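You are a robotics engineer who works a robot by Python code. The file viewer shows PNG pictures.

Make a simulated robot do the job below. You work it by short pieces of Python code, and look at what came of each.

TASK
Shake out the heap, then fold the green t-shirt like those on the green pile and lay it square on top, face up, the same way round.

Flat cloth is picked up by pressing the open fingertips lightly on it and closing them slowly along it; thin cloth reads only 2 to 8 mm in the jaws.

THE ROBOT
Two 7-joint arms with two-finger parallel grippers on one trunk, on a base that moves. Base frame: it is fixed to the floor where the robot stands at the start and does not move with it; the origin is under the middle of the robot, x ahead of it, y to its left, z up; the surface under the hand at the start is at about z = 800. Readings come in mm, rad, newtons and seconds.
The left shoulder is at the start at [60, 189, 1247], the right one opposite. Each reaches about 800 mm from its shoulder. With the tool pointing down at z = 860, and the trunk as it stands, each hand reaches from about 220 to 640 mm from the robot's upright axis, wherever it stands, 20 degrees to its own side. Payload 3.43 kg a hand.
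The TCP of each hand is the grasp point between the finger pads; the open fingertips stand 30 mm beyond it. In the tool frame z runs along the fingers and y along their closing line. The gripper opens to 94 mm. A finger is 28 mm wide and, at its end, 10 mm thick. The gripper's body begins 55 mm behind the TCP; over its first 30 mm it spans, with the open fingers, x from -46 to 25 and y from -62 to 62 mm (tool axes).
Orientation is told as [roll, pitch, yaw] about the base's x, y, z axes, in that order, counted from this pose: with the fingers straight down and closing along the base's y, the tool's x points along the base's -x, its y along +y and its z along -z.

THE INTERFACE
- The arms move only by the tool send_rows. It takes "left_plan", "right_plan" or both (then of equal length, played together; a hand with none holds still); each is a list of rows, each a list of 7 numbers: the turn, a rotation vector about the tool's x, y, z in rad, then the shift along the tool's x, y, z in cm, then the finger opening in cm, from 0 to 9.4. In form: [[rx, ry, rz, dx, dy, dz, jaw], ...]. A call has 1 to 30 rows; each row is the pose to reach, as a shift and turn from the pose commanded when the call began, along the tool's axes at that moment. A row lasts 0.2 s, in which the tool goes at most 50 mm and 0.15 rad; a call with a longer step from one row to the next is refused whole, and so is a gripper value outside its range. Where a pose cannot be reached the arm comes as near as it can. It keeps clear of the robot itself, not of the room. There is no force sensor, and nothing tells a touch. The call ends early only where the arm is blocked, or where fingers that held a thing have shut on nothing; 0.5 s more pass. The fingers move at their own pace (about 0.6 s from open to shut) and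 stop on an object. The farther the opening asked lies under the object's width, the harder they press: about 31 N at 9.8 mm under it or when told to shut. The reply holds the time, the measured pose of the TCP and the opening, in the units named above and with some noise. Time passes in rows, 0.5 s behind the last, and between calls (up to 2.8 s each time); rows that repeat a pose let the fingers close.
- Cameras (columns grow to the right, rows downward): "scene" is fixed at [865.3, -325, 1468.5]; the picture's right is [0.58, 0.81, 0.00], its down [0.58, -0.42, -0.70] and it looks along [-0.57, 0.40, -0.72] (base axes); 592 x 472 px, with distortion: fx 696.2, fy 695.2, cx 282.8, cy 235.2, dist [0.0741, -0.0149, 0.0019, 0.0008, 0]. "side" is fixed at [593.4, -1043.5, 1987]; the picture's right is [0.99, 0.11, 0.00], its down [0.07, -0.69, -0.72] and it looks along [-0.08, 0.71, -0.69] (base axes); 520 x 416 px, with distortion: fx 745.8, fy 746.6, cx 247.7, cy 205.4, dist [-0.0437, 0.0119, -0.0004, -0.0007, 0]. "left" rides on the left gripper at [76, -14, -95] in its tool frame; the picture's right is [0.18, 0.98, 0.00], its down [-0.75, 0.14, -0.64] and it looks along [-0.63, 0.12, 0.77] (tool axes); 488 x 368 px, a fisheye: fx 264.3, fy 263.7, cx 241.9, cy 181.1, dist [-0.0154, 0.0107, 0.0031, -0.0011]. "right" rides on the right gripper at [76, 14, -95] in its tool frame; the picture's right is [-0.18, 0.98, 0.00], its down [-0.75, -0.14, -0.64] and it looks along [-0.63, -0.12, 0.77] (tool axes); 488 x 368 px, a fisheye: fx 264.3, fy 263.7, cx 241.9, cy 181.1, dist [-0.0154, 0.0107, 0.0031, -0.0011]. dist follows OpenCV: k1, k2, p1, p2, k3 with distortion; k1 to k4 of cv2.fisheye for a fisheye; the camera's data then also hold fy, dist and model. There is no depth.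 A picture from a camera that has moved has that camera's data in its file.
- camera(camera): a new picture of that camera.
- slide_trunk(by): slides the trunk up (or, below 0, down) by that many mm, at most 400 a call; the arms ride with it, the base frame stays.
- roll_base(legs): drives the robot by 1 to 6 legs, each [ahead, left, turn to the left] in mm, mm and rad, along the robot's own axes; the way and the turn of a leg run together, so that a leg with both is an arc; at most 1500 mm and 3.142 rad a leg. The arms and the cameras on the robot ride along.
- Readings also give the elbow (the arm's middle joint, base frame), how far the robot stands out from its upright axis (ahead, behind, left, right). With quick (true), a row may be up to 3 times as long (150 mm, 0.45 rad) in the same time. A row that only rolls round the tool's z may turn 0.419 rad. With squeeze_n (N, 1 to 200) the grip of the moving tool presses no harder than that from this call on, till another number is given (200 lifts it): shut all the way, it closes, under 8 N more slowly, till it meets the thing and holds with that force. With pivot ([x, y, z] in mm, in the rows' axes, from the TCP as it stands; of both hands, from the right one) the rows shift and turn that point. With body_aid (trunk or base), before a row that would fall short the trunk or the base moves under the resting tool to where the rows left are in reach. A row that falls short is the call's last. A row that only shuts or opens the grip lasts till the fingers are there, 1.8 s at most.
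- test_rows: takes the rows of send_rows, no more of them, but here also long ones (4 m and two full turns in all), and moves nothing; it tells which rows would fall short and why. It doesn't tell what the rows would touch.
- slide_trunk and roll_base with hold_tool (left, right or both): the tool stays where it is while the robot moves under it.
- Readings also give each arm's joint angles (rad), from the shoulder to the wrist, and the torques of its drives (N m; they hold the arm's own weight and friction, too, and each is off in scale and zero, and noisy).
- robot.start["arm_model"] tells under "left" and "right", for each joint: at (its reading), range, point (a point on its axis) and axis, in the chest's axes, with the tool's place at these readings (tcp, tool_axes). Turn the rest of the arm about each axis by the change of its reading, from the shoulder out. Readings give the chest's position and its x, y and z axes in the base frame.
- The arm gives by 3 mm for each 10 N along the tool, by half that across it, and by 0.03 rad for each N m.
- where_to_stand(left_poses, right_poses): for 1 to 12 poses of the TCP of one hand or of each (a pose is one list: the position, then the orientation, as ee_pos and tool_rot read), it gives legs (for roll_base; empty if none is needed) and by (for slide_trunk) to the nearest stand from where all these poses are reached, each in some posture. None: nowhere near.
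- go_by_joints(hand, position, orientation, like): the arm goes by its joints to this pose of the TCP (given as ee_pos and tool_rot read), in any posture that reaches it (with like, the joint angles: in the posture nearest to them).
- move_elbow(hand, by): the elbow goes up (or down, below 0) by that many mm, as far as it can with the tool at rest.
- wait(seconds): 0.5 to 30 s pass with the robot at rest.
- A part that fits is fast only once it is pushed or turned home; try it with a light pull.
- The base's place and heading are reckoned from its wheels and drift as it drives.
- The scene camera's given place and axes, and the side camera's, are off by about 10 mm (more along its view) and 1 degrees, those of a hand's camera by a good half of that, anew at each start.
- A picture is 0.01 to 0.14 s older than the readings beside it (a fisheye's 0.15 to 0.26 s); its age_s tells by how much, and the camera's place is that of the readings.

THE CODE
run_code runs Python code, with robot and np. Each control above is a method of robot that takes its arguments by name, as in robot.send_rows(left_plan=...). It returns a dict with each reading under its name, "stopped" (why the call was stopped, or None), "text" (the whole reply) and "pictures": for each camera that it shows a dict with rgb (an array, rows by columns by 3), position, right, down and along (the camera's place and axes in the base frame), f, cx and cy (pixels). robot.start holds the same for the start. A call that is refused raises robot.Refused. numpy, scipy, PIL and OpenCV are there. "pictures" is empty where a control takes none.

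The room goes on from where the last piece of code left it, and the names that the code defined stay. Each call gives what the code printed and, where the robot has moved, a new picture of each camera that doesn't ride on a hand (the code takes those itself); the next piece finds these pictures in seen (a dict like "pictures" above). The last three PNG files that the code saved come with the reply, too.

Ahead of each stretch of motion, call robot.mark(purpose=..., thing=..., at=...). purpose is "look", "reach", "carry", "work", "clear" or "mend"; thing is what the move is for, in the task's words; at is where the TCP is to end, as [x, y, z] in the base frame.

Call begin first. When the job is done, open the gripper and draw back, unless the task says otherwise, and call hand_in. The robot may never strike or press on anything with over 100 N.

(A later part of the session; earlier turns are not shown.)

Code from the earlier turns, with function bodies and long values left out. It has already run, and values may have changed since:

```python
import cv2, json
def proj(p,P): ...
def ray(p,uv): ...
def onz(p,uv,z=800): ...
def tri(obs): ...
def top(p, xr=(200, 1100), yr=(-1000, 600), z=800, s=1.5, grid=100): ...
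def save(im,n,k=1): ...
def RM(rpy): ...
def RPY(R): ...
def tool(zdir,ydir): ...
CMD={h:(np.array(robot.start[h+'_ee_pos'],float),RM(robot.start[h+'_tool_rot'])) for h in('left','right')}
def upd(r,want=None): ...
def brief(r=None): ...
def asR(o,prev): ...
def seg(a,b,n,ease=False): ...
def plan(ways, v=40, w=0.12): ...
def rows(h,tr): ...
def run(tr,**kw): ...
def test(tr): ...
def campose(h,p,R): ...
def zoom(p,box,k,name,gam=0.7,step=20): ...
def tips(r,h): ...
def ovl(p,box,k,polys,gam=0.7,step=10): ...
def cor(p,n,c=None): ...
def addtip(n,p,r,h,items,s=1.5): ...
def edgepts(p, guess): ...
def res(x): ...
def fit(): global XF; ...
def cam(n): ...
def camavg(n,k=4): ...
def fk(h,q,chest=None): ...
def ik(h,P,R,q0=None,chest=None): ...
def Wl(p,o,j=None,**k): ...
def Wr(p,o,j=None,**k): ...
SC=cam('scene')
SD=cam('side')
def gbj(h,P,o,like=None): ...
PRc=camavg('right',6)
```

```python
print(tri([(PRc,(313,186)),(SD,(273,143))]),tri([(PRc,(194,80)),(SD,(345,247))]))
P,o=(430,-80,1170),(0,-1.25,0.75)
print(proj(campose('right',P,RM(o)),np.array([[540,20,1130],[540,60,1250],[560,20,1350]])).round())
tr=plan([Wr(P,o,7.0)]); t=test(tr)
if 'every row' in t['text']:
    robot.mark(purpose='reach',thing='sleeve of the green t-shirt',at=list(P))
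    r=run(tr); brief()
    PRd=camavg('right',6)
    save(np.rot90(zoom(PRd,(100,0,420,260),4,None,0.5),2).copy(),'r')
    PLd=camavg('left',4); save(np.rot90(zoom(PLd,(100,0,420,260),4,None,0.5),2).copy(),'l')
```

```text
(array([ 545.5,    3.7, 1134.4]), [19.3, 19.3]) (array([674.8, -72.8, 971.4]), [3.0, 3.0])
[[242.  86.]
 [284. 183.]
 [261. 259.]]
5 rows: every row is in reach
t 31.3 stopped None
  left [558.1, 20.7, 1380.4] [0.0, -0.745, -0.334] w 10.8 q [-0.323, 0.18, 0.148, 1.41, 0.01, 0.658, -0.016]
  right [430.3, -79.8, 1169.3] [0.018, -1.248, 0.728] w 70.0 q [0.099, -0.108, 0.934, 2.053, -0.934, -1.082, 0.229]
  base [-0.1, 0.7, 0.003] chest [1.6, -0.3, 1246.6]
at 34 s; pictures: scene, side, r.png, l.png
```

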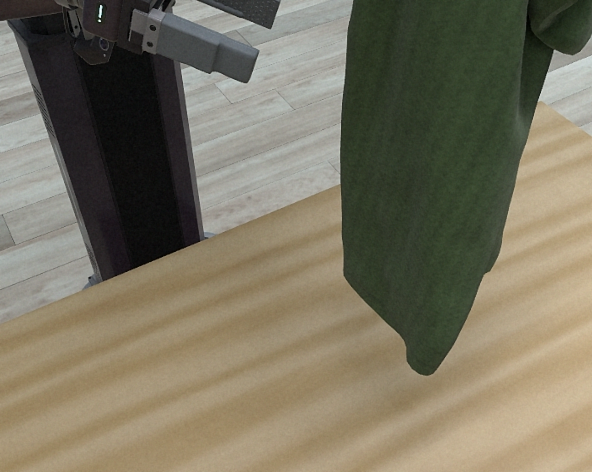

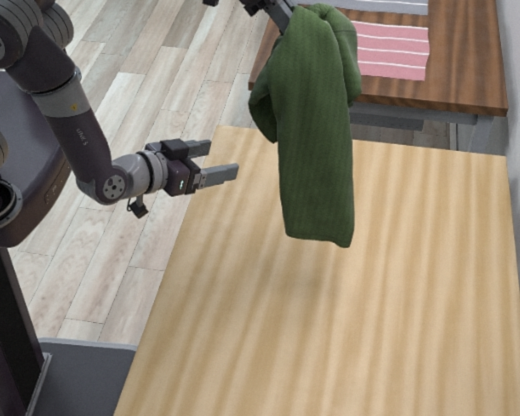

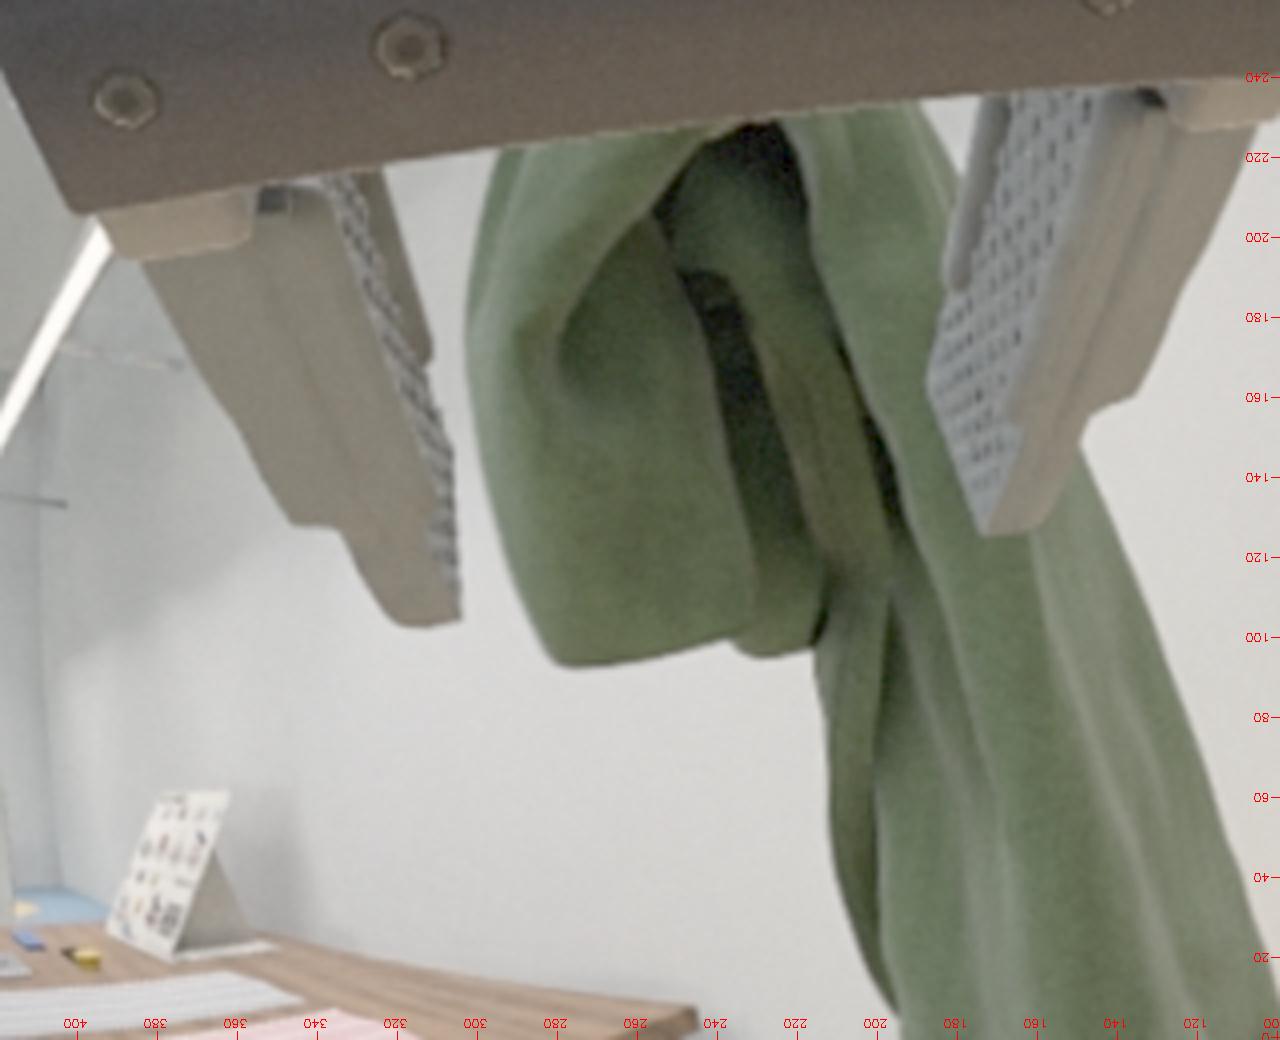

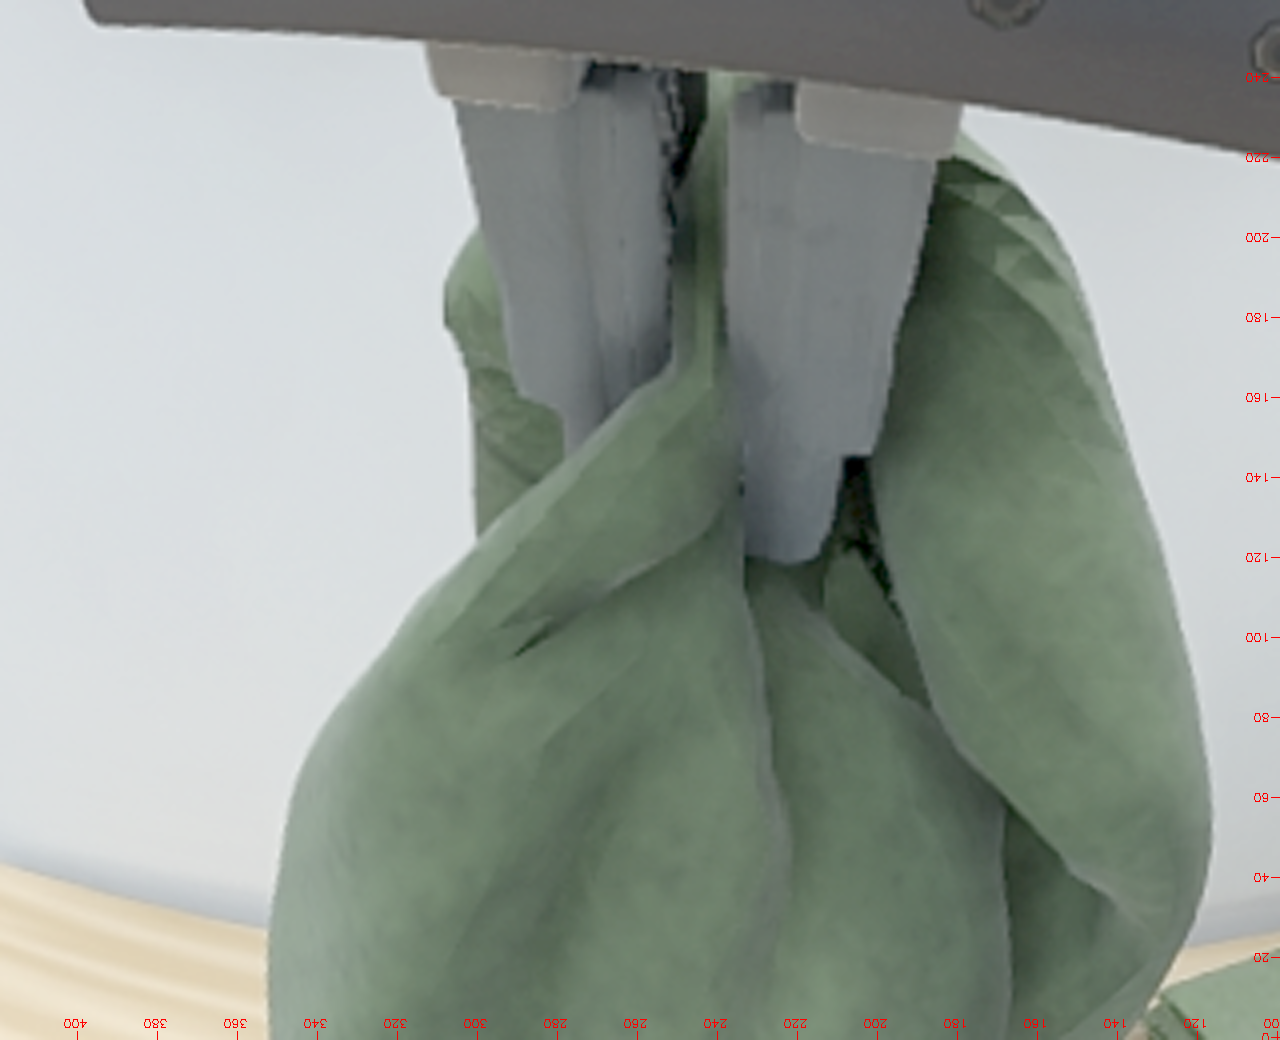

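```python
SD=camavg('side')
def epi(pa,uv,pb,box,k,name,ds=None,im=None,col=(255,0,0)):
    im=zoom(pb,box,k,None,0.55,10) if im is None else im
    v=ray(pa,uv)[0]; ds=np.arange(150,460,25) if ds is None else ds
    X=pa['position']+np.outer(ds,v); w=(proj(pb,X)-box[:2]+.5)*k
    for d,c in zip(ds,w):
        cv2.circle(im,tuple(int(a) for a in c),2,col,-1); cv2.putText(im,str(int(d)),(int(c[0])+3,int(c[1])-3),0,0.35,col,1)
    if name: save(im,name)
    return im
im=None; im2=None
for uv,col in(((279,93),(255,0,0)),((237,100),(0,0,255)),((302,175),(255,0,255)),((216,98),(255,255,0))):
    im=epi(PRd,uv,SD,(230,40,340,170),8,'z1',im=im,col=col)
    im2=epi(PRd,uv,PRc,(280,150,380,240),9,'z2',im=im2,col=col)
```

```text
at 35 s; pictures: z1.png, z2.png
```

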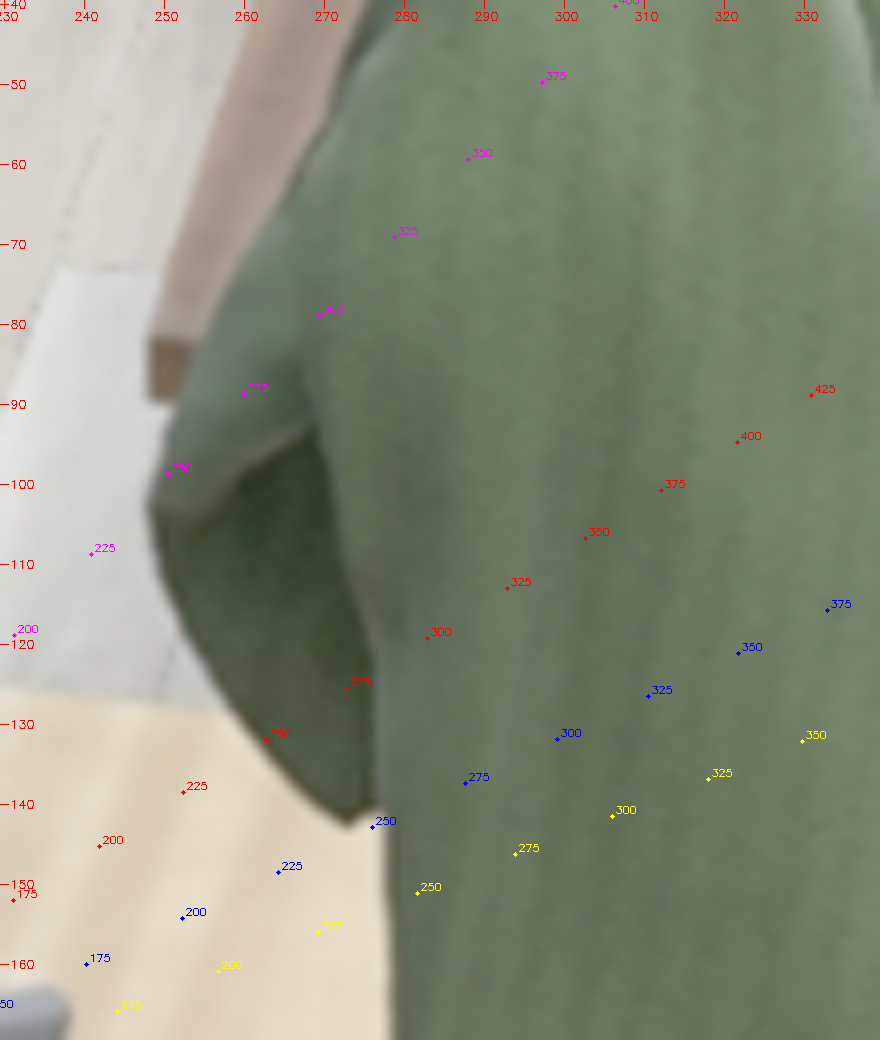

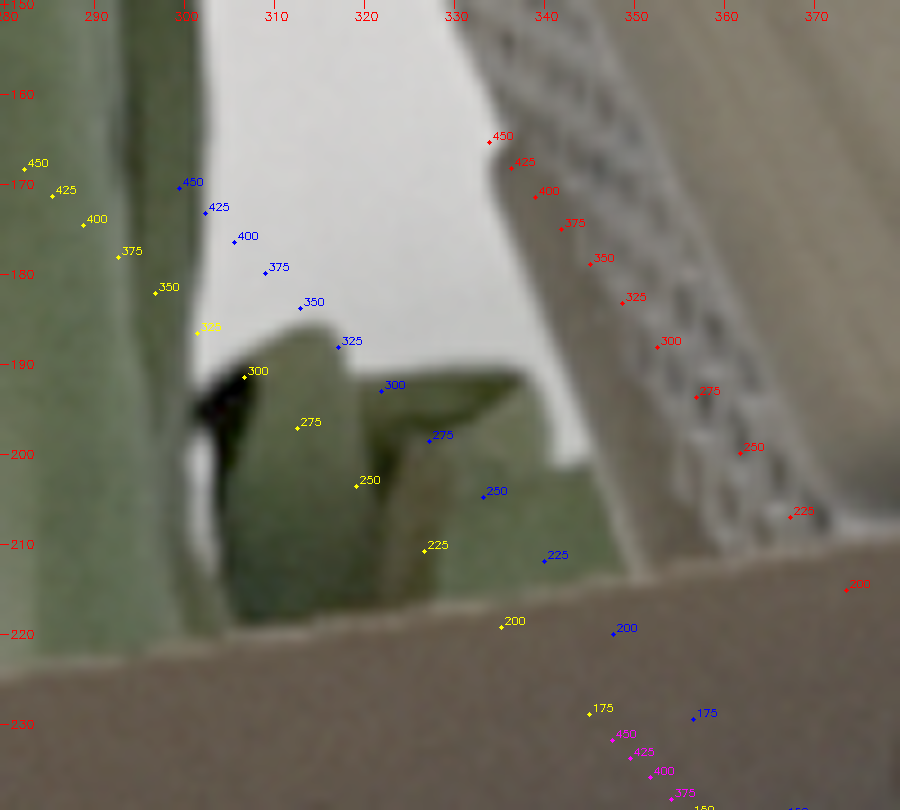

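```python
pt=lambda p,uv,d: p['position']+ray(p,uv)[0]*d
print(pt(PRd,(279,93),252).round(),pt(PRd,(237,100),255).round(),pt(PRd,(302,175),250).round(),pt(PRd,(265,135),255).round())
G=pt(PRd,(265,135),255); Rr=CMD['right'][1]; zt=Rr[:,2]
P=G-zt*45
robot.mark(purpose='reach',thing='free flap of the green t-shirt',at=list(map(float,G)))
r=run(plan([Wr(P,None,8.0)],v=30)); brief()
PRe=camavg('right',4)
save(np.rot90(zoom(PRe,(100,0,420,260),4,None,0.5),2).copy(),'r')
```

```text
[ 511.   36. 1149.] [ 540.    8. 1149.] [ 488.   28. 1225.] [ 522.   20. 1187.]
t 36.9 stopped None
  left [557.7, 20.9, 1380.7] [0.0, -0.745, -0.334] w 10.8 q [-0.325, 0.162, 0.178, 1.396, 0.01, 0.658, -0.016]
  right [491.2, -8.7, 1200.4] [-0.006, -1.251, 0.752] w 80.0 q [-0.166, 0.031, 0.754, 1.908, -0.731, -0.892, 0.307]
  base [-0.1, 0.7, 0.003] chest [1.9, -0.3, 1247.5]
at 38 s; pictures: scene, side, r.png
```

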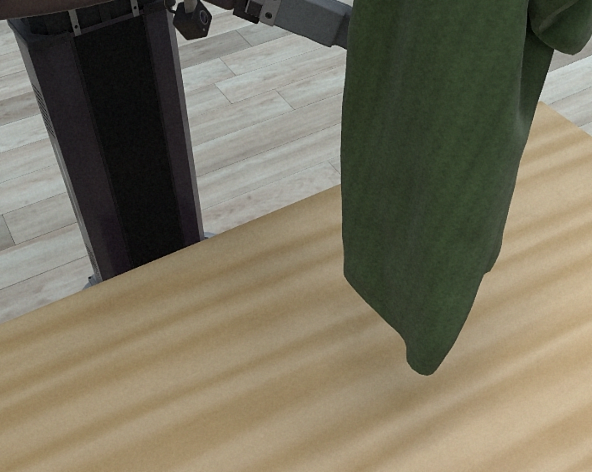

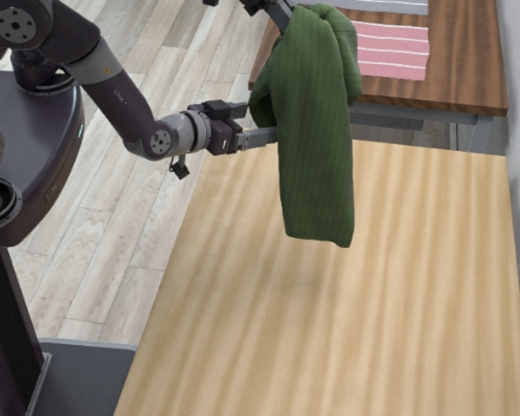

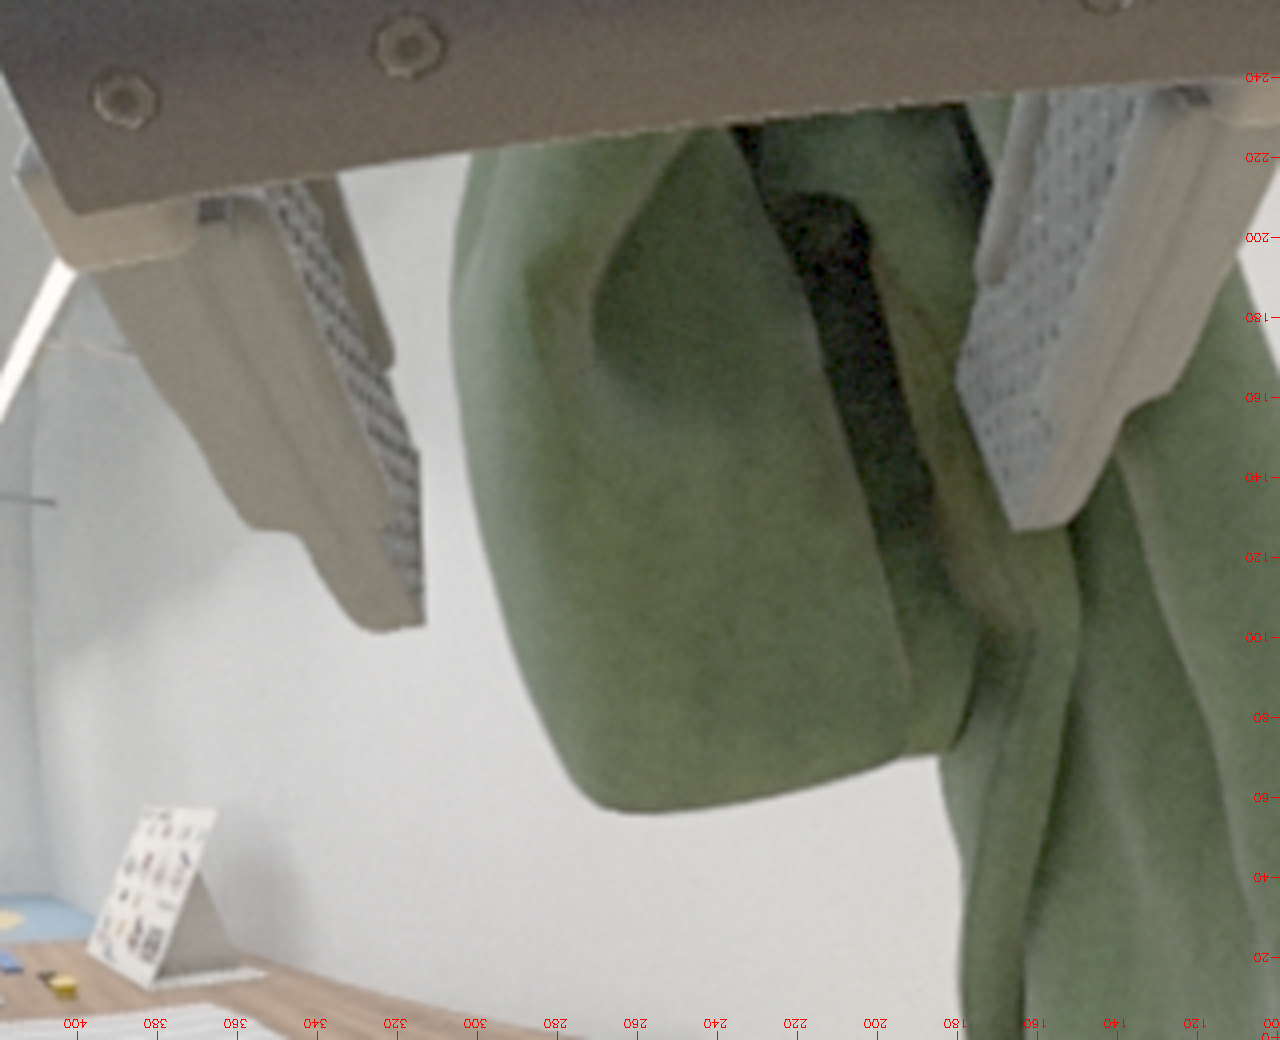

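```python
a=tri([(PRd,(279,93)),(PRe,(268,58))]); b=tri([(PRd,(237,100)),(PRe,(193,70))]); c=tri([(PRd,(279,172)),(PRe,(271,180))]); print(a,b,c)
G=(a[0]+b[0])/2+[0,0,35]; print(G, Rr.T@(G-CMD['right'][0]))
P=G+zt*8
r=run(plan([Wr(P,None,8.0,v=25),Wr(None,None,0.0)])); brief()
PRe=cam('right')
save(np.rot90(zoom(PRe,(100,0,420,260),3,None,0.5),2).copy(),'r')
```

```text
(array([ 516.9,   43. , 1149.6]), [0.4, 0.4]) (array([ 528.1,   -2. , 1148.8]), [1.2, 1.2]) (array([ 566.6,   74.5, 1255.1]), [0.3, 0.3])
[ 522.5   20.5 1184.2] [ 2.36265378  0.17558095 46.22919658]
t 43.5 stopped None
  left [557.7, 21.1, 1380.7] [0.0, -0.745, -0.334] w 10.8 q [-0.325, 0.162, 0.178, 1.396, 0.009, 0.658, -0.014]
  right [528.1, 25.2, 1181.2] [-0.01, -1.246, 0.759] w 9.2 q [-0.248, 0.19, 0.737, 1.733, -0.654, -0.841, 0.297]
  base [-0.1, 0.7, 0.003] chest [2.1, -0.1, 1247.5]
at 44 s; pictures: scene, side, r.png
```

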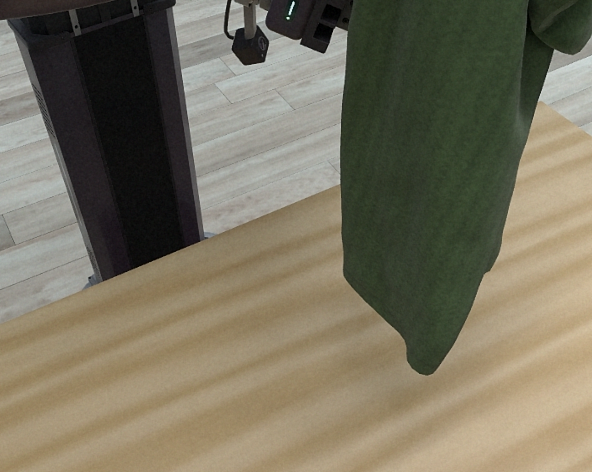

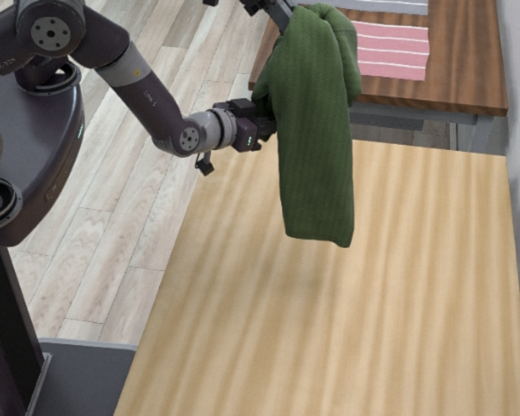

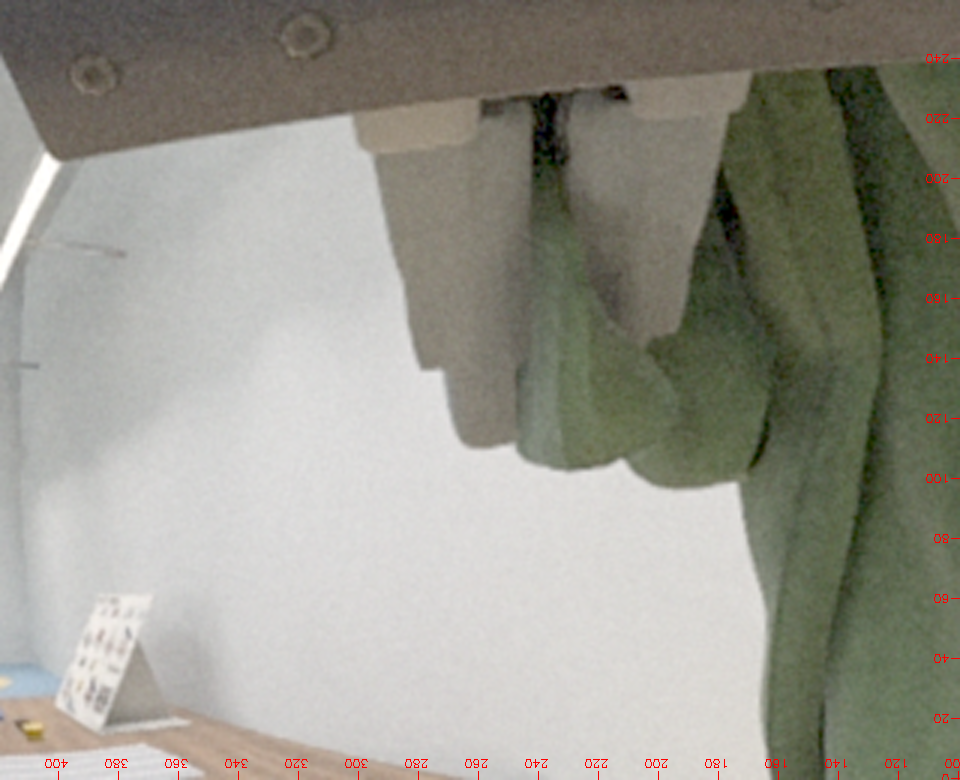

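```python
def B(l,r,**k): return dict(left=l,right=r,**k)
ws=[B(((560,70,1310),(0,-0.65,-0.25),None),((510,-95,1290),(0,-1.25,0.8),None)),
    B((None,None,8.0),(None,None,None)),
    B(((500,160,1350),(0,-0.65,-0.1),8.0),((520,-100,1340),(0,-1.3,0.8),None)),
    B(((440,270,1270),(0,-0.5,0.15),8.0),((560,-60,1560),(0,-1.45,0.85),None))]
tr=plan(ws); t=test(tr)
if 'every row' in t['text']:
    robot.mark(purpose='work',thing='shake out the green t-shirt',at=[560,-60,1560])
    r=run(tr); brief()
```

```text
15 rows: every row is in reach
t 48.0 stopped None
  left [438.5, 270.6, 1270.4] [-0.004, -0.501, 0.154] w 79.8 q [0.236, -0.143, 0.302, 1.946, 0.082, 0.538, -0.14]
  right [561.2, -60.1, 1559.2] [0.014, -1.45, 0.834] w 9.2 q [0.066, 0.14, 0.105, 1.337, -1.712, -0.92, 1.648]
  base [-0.1, 0.7, 0.003] chest [1.5, 0.3, 1250.2]
at 48 s; pictures: scene, side
```

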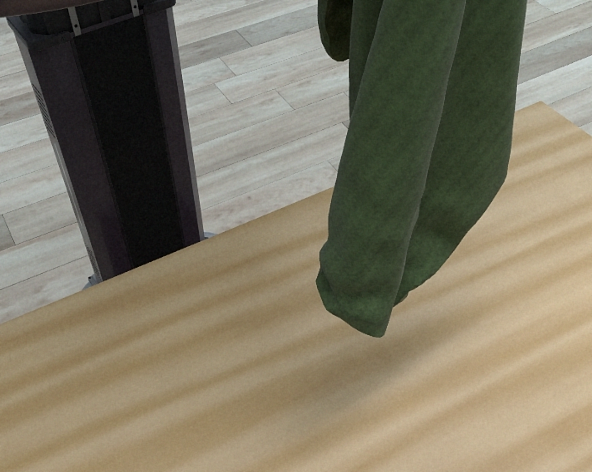

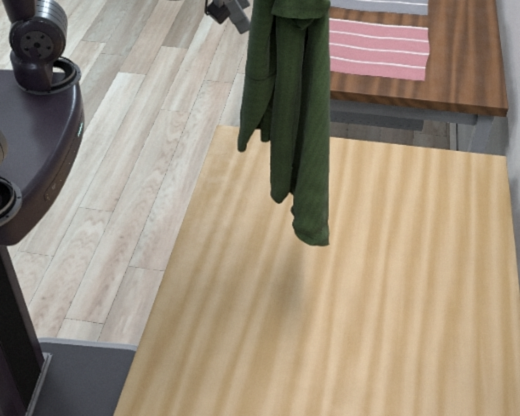

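```python
robot.wait(seconds=1.0)
SC=camavg('scene'); SD=camavg('side'); PL=camavg('left'); PRr=camavg('right')
a=zoom(SC,(290,0,550,360),3,None,0.5); b=zoom(SD,(210,0,350,270),4,None,0.5)
save(np.hstack([a,b]),'z1')
save(np.vstack([np.rot90(zoom(PL,(0,0,488,260),2,None,0.55),2),np.rot90(zoom(PRr,(0,0,488,260),2,None,0.55),2)]).copy(),'z2')
```

```text
at 52 s; pictures: scene, side, z1.png, z2.png
```

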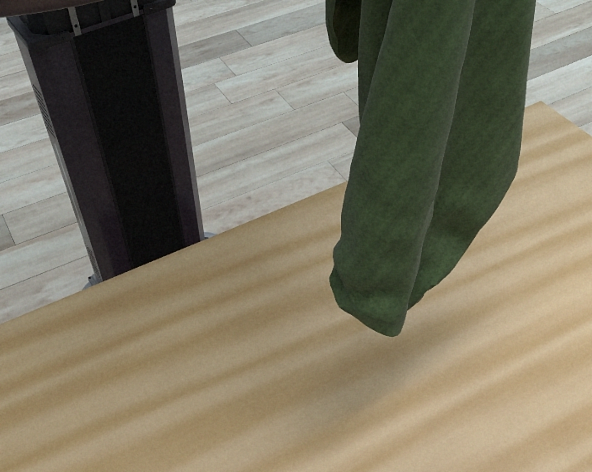

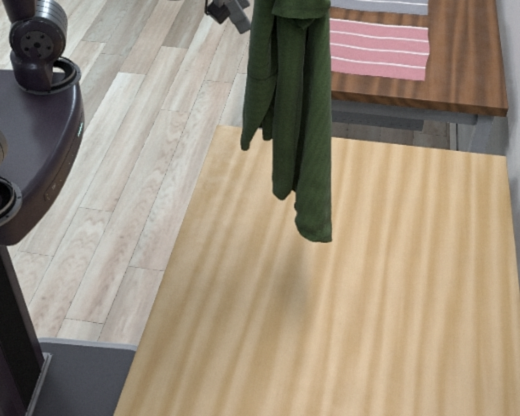

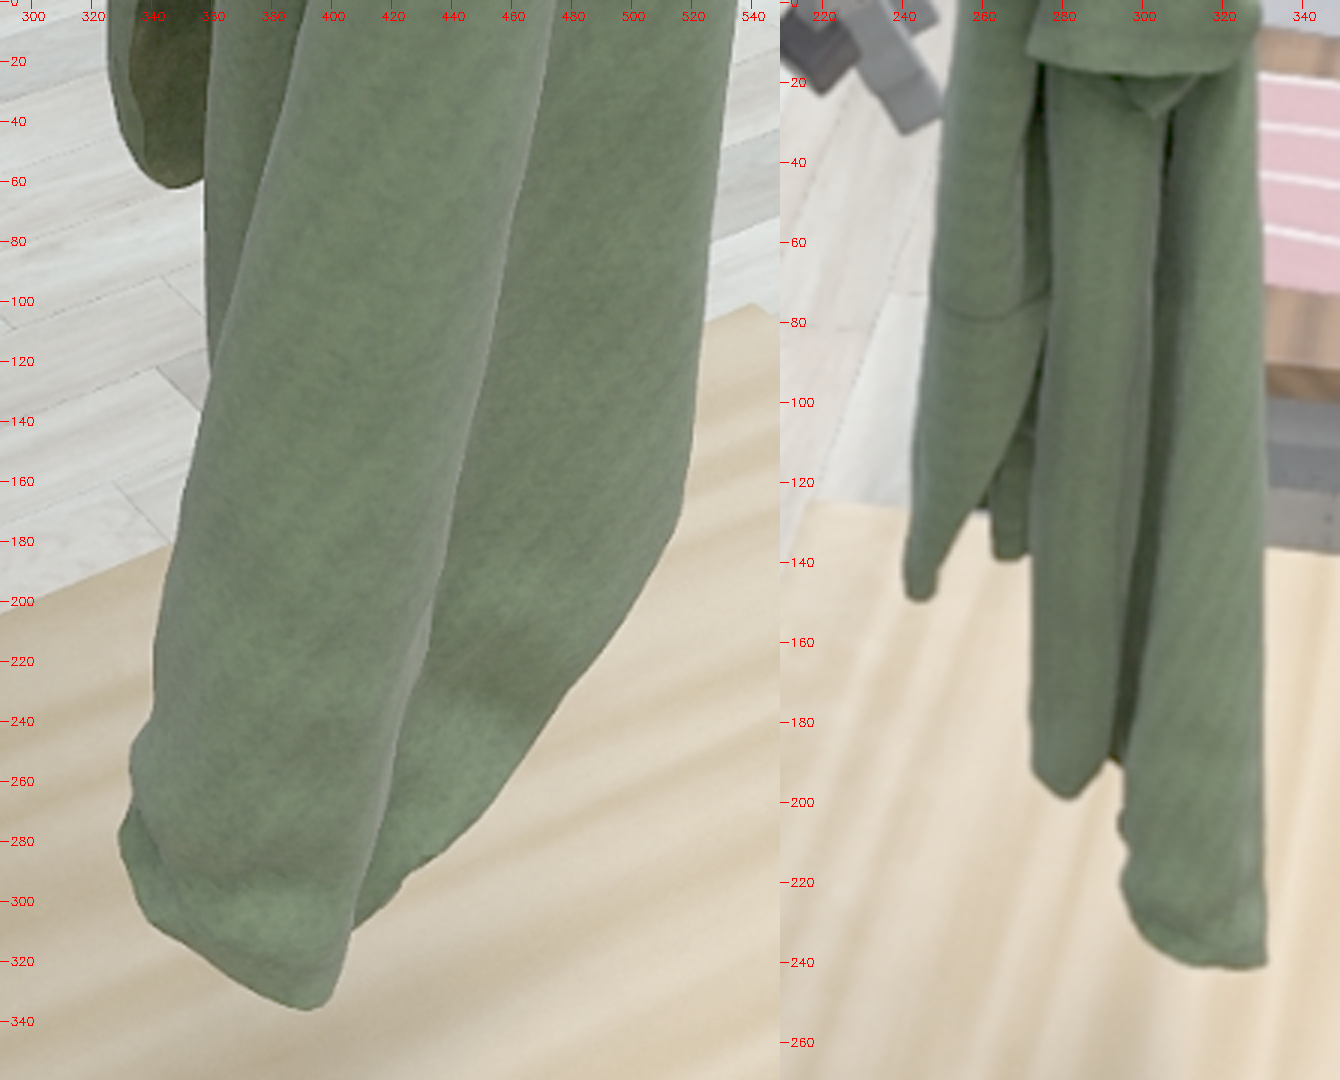

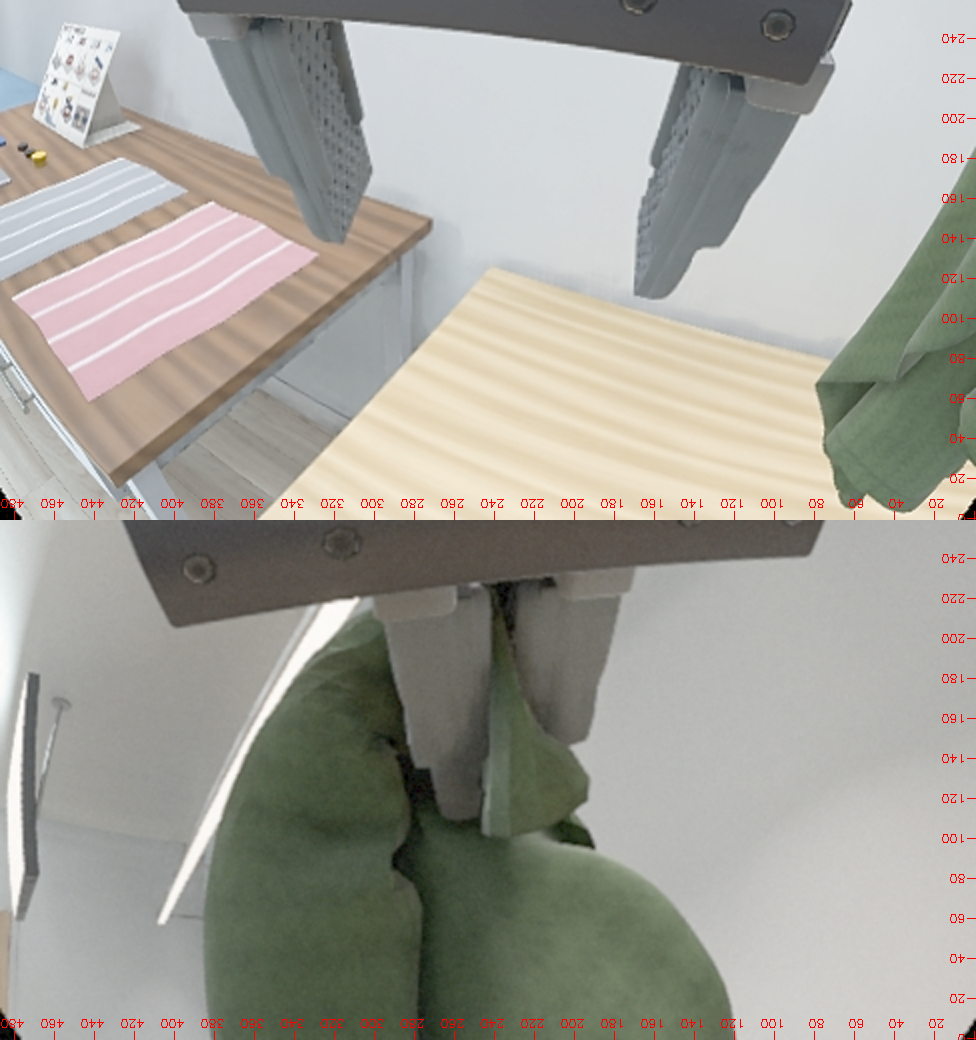

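```python
print('cuff',tri([(SC,(347,62)),(SD,(244,150))]),'hem',tri([(SC,(393,336)),(SD,(328,241))]),tri([(SC,(517,172)),(PL,(79,68))]))
for y in (-90,-60,-30):
    v=ray(SD,(249,73))[0]; print((SD['position']+v*(y-SD['position'][1])/v[1]).round())
for P,o in (((390,40,1260),(0,-1.25,-0.6)),((380,20,1260),(0,-1.25,-0.5))):
    print(ik('left',np.array(P),RM(o),[0,-0.1,0.7,2.0,0.7,-0.9,-0.3]))
    print(proj(campose('left',P,RM(o)),np.array([[500,-60,1150],[510,-60,1290],[540,-60,1450]])).round())
```

```text
cuff (array([ 4.7890e+02, -7.0000e-01,  1.1337e+03]), [0.4, 0.4]) hem (array([641.3, -69.1, 984.9]), [0.4, 0.4]) (array([ 619.1,   67.1, 1079. ]), [0.8, 0.8])
[ 499.  -90. 1356.]
[ 496.  -60. 1337.]
[ 492.  -30. 1317.]
(array([-0.23, -0.28,  0.49,  2.47, -0.49, -0.83,  0.22]), np.float64(0.0), np.float64(0.0))
[[232.  15.]
 [215. 149.]
 [213. 256.]]
(array([-0.47, -0.28,  0.47,  2.51, -0.04, -0.8 ,  0.02]), np.float64(0.0), np.float64(0.0))
[[240.  16.]
 [221. 150.]
 [216. 257.]]
at 52 s; pictures: none, as the robot has not moved
```

```python
P,o=(405,115,1260),(0,-1.25,-0.9)
q,e1,e2=ik('left',np.array(P),RM(o),[0,-0.1,0.7,2.0,0.7,-0.9,-0.3]); print(q,e1,e2)
print(proj(campose('left',P,RM(o)),np.array([[479,0,1134],[490,-10,1300],[540,-60,1450]])).round())
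robot.mark(purpose='reach',thing='shoulder of the green t-shirt',at=list(P))
r=gbj('left',P,o,q); brief()
PLa=camavg('left',4)
save(np.rot90(zoom(PLa,(90,0,400,250),4,None,0.55),2).copy(),'l')
```

```text
[ 0.34 -0.07  0.43  2.28 -1.43 -1.13  0.52] 0.0 0.0
[[243.  -1.]
 [217. 159.]
 [211. 239.]]
t 54.6 stopped None
  left [405.2, 115.6, 1259.8] [0.004, -1.25, -0.901] w 79.8 q [0.34, -0.051, 0.37, 2.32, -1.435, -1.129, 0.525]
  right [561.1, -60.3, 1559.2] [0.016, -1.45, 0.834] w 9.2 q [0.066, 0.124, 0.143, 1.299, -1.724, -0.922, 1.669]
  base [-0.1, 0.7, 0.003] chest [1.5, 0.1, 1246.9]
at 55 s; pictures: scene, side, l.png
```

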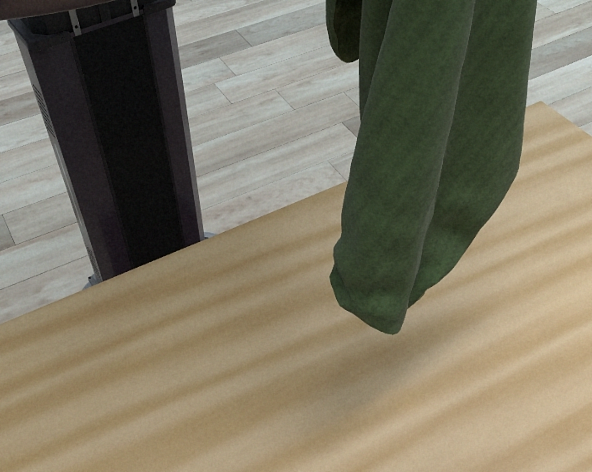

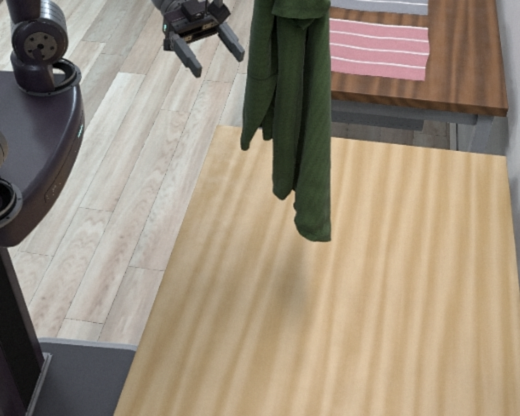

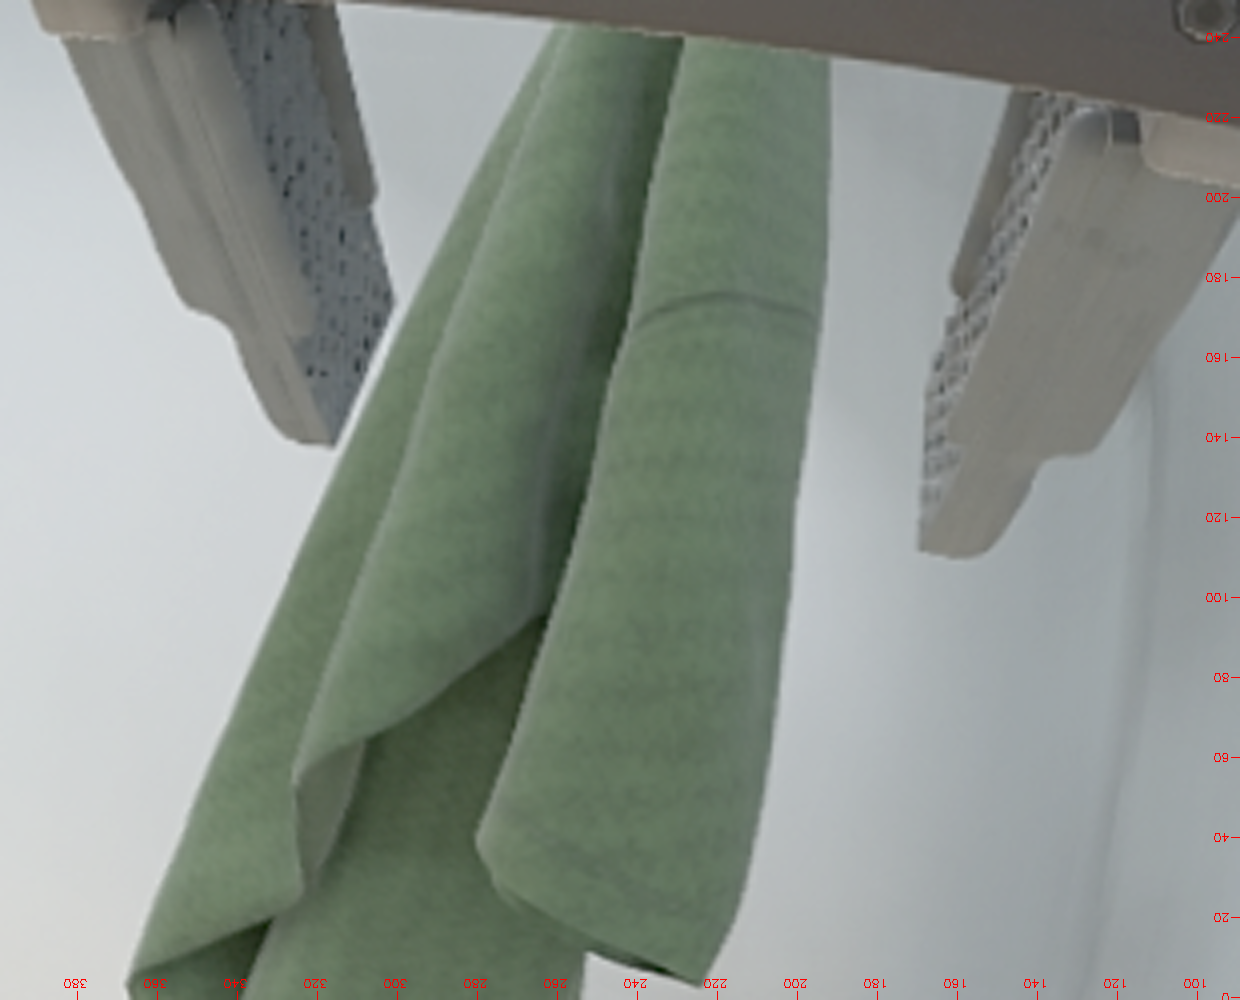

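```python
SD=camavg('side')
epi(PLa,(217,176),SD,(230,40,300,160),8,'z1',ds=np.arange(200,340,10))
a=tri([(PLa,(217,176)),(SD,(250,73))]); print(a, tri([(PLa,(224,4)),(SD,(245,150))]), tri([(PLa,(195,169)),(SD,(257,78))]))
```

```text
(array([ 493.7,  -12. , 1313.1]), [7.0, 7.0]) (array([ 477.8,  -16.6, 1142.1]), [5.6, 5.6]) (array([ 509.2,  -71.7, 1336.1]), [0.1, 0.1])
at 55 s; pictures: z1.png
```

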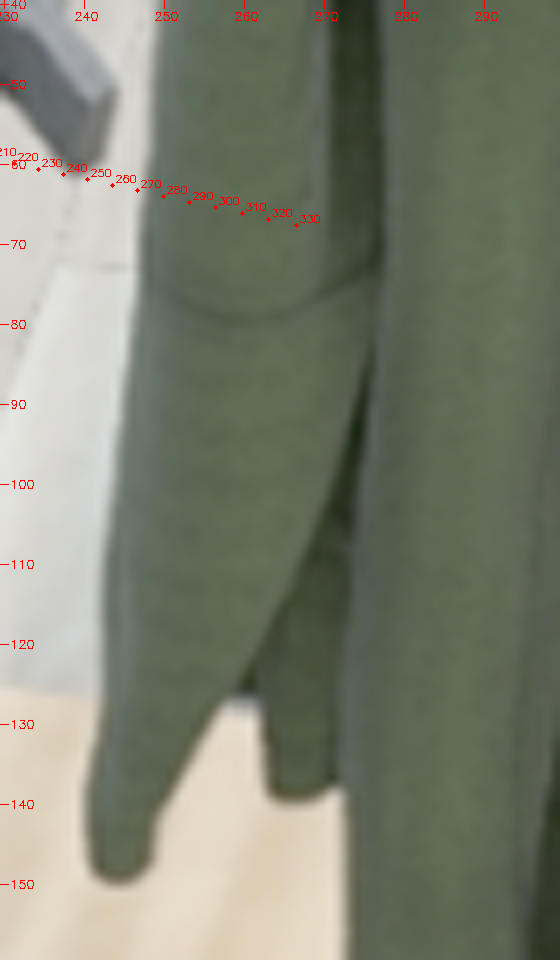

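```python
G=pt(PLa,(216,174),277); Rl=CMD['left'][1]; zt=Rl[:,2]; print(G)
tr=plan([Wl(G-zt*50,None,6.5)],v=30); t=test(plan([Wl(G-zt*50,None,6.5),Wl(G+zt*8,None,None)]))
if 'every row' in t['text']:
    robot.mark(purpose='reach',thing='shoulder of the green t-shirt',at=list(map(float,G)))
    r=run(tr); brief()
    PLb=camavg('left',3)
    save(np.rot90(zoom(PLb,(90,0,400,250),4,None,0.55),2).copy(),'l')
```

```text
[ 488.64402274   -2.79283257 1313.67555251]
5 rows: every row is in reach
t 56.3 stopped None
  left [459.6, 34.3, 1329.9] [0.0, -1.25, -0.902] w 64.8 q [-0.007, -0.035, 0.216, 2.147, -1.332, -0.866, 0.838]
  right [560.4, -60.4, 1559.4] [0.012, -1.45, 0.836] w 9.2 q [0.066, 0.122, 0.143, 1.3, -1.724, -0.922, 1.669]
  base [-0.1, 0.7, 0.003] chest [1.5, -0.0, 1247.0]
at 57 s; pictures: scene, side, l.png
```

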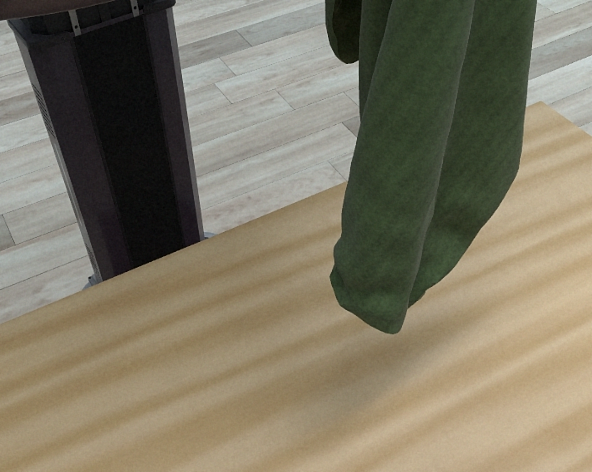

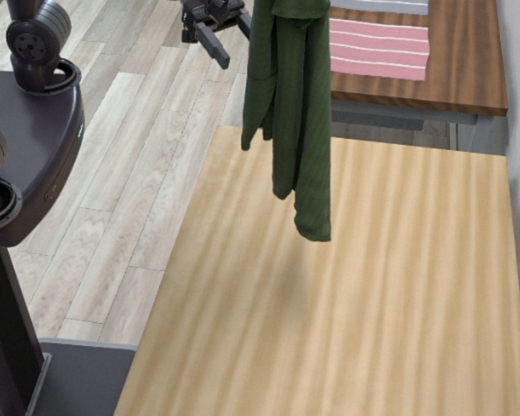

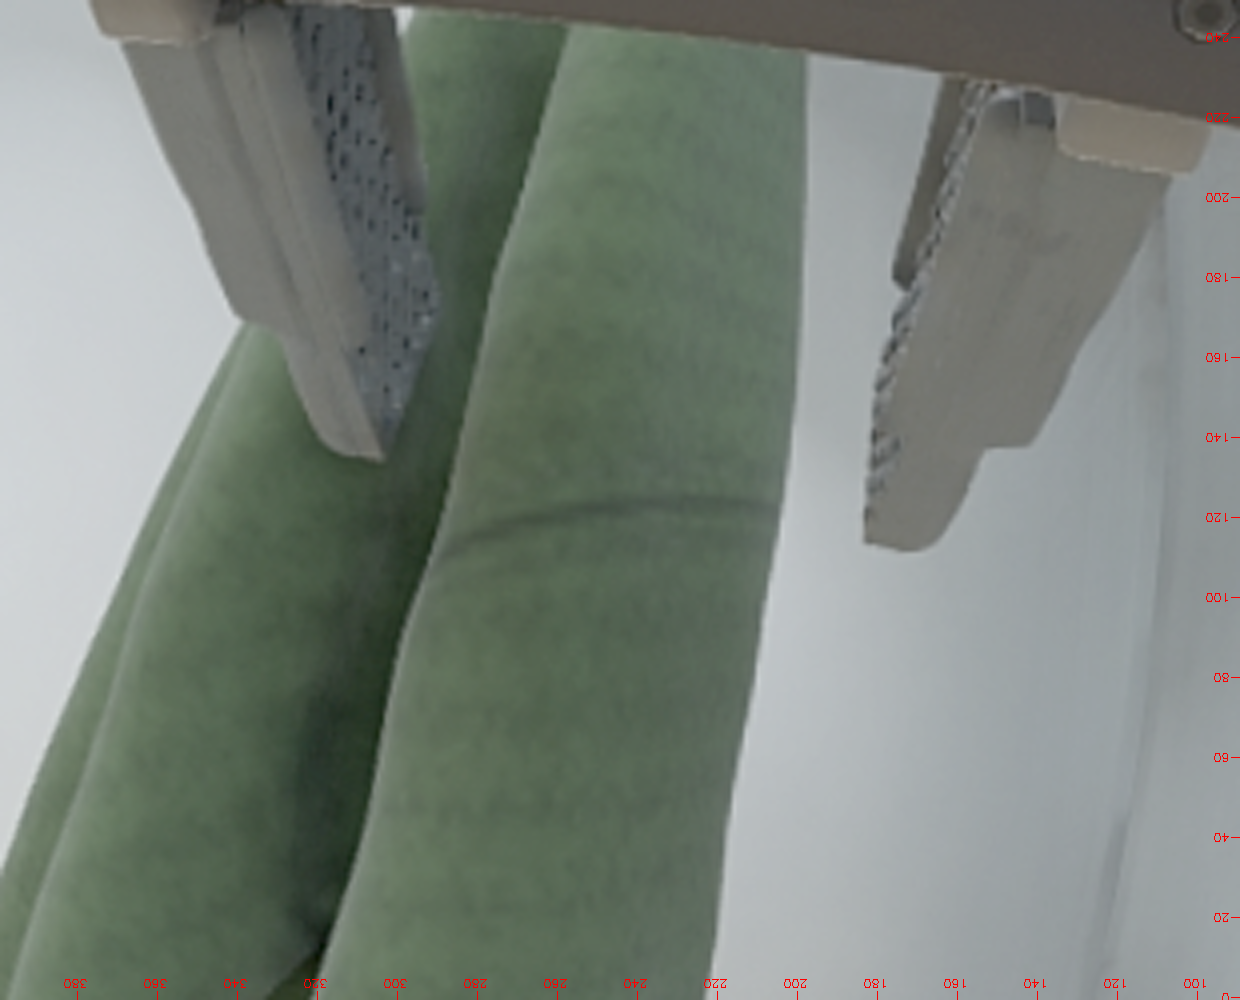

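```python
a=tri([(PLa,(241,166)),(PLb,(290,110))]); b=tri([(PLa,(195,169)),(PLb,(204,122))]); print(a,b)
M=(a[0]+b[0])/2; d=Rl.T@(M-CMD['left'][0]); print(d, Rl.T@(a[0]-CMD['left'][0]),Rl.T@(b[0]-CMD['left'][0]))
P=CMD['left'][0]+Rl@[np.clip(d[0],-10,10),np.clip(d[1],-10,10),np.clip(d[2]-10,50,70)]
r=run(plan([Wl(P,None,7.0,v=22),Wl(None,None,0.0)])); brief()
PLb=cam('left')
save(np.rot90(zoom(PLb,(90,0,400,250),3,None,0.55),2).copy(),'l')
```

```text
(array([ 495.9,   25.2, 1295.6]), [1.0, 1.0]) (array([ 478.8,  -28.1, 1316.7]), [0.0, 0.0])
[ 7.72695208 -0.17892472 50.61141819] [22.64543859 23.08442601 39.17101728] [ -7.19153443 -23.44227545  62.0518191 ]
t 63.0 stopped None
  left [488.1, -0.5, 1306.3] [-0.002, -1.253, -0.9] w 8.6 q [-0.119, 0.075, 0.26, 2.051, -1.18, -0.812, 0.73]
  right [560.7, -60.5, 1559.3] [0.014, -1.45, 0.836] w 9.2 q [0.066, 0.122, 0.143, 1.3, -1.724, -0.922, 1.669]
  base [-0.1, 0.7, 0.003] chest [1.8, -0.2, 1247.0]
at 63 s; pictures: scene, side, l.png
```

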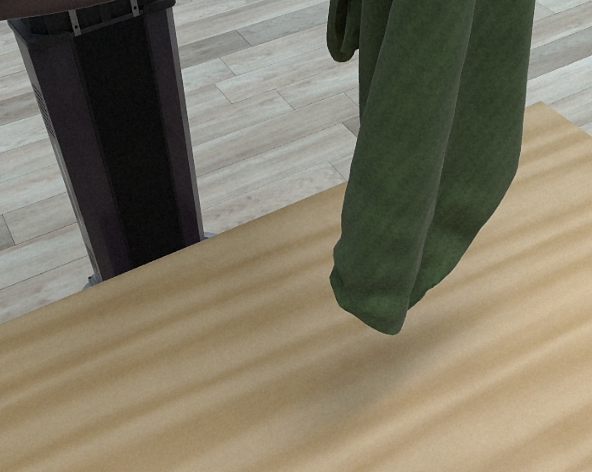

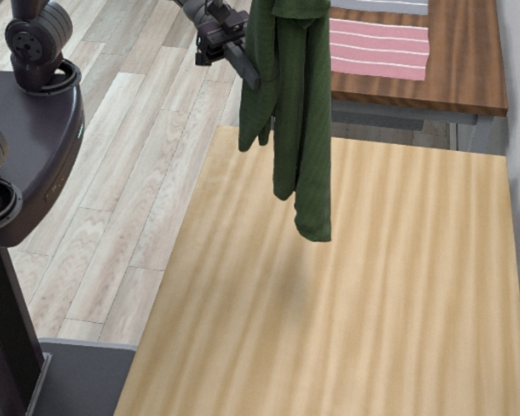

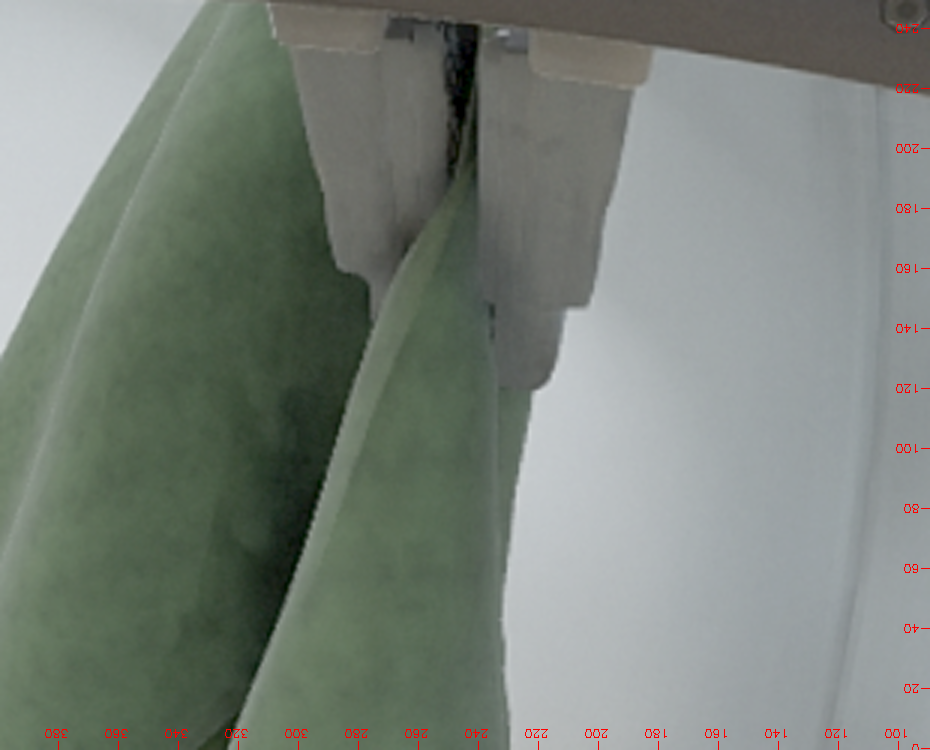

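```python
ws=[B(((520,70,1470),(0,-1.0,-1.15),None),((560,-150,1500),(0,-1.15,0.8),None)),
    B((None,None,None),(None,None,8.0)),
    B(((530,60,1520),(0,-1.0,-1.15),None),((490,-230,1530),(0,-1.2,0.7),8.0)),
    B(((545,0,1640),(0,-1.15,-1.2),None),((420,-270,1330),(0,-1.35,0.75),8.0))]
tr=plan(ws); t=test(tr)
if 'every row' in t['text']:
    robot.mark(purpose='work',thing='shake out the green t-shirt',at=[545,0,1640])
    r=run(tr); brief()
    ws=[Wl((545,0,z),(0,pi,-1.2),v=148,w=0.44) for z,pi in ((1520,-1.05),(1650,-1.15),(1520,-1.05),(1650,-1.15),(1520,-1.05),(1620,-1.12),(1620,-1.12))]
    r=run(plan(ws),quick=True); brief()
```

```text
15 rows: left hand would fall short: row 13, 14, 15 (row 13: the arm is stretched; short by 20.0 mm and 0.017 rad; the last pose is in reach with the trunk moved by 150.0 mm; with body_aid the robot looks for a place from which the rows are in reach)
at 63 s; pictures: scene, side
```

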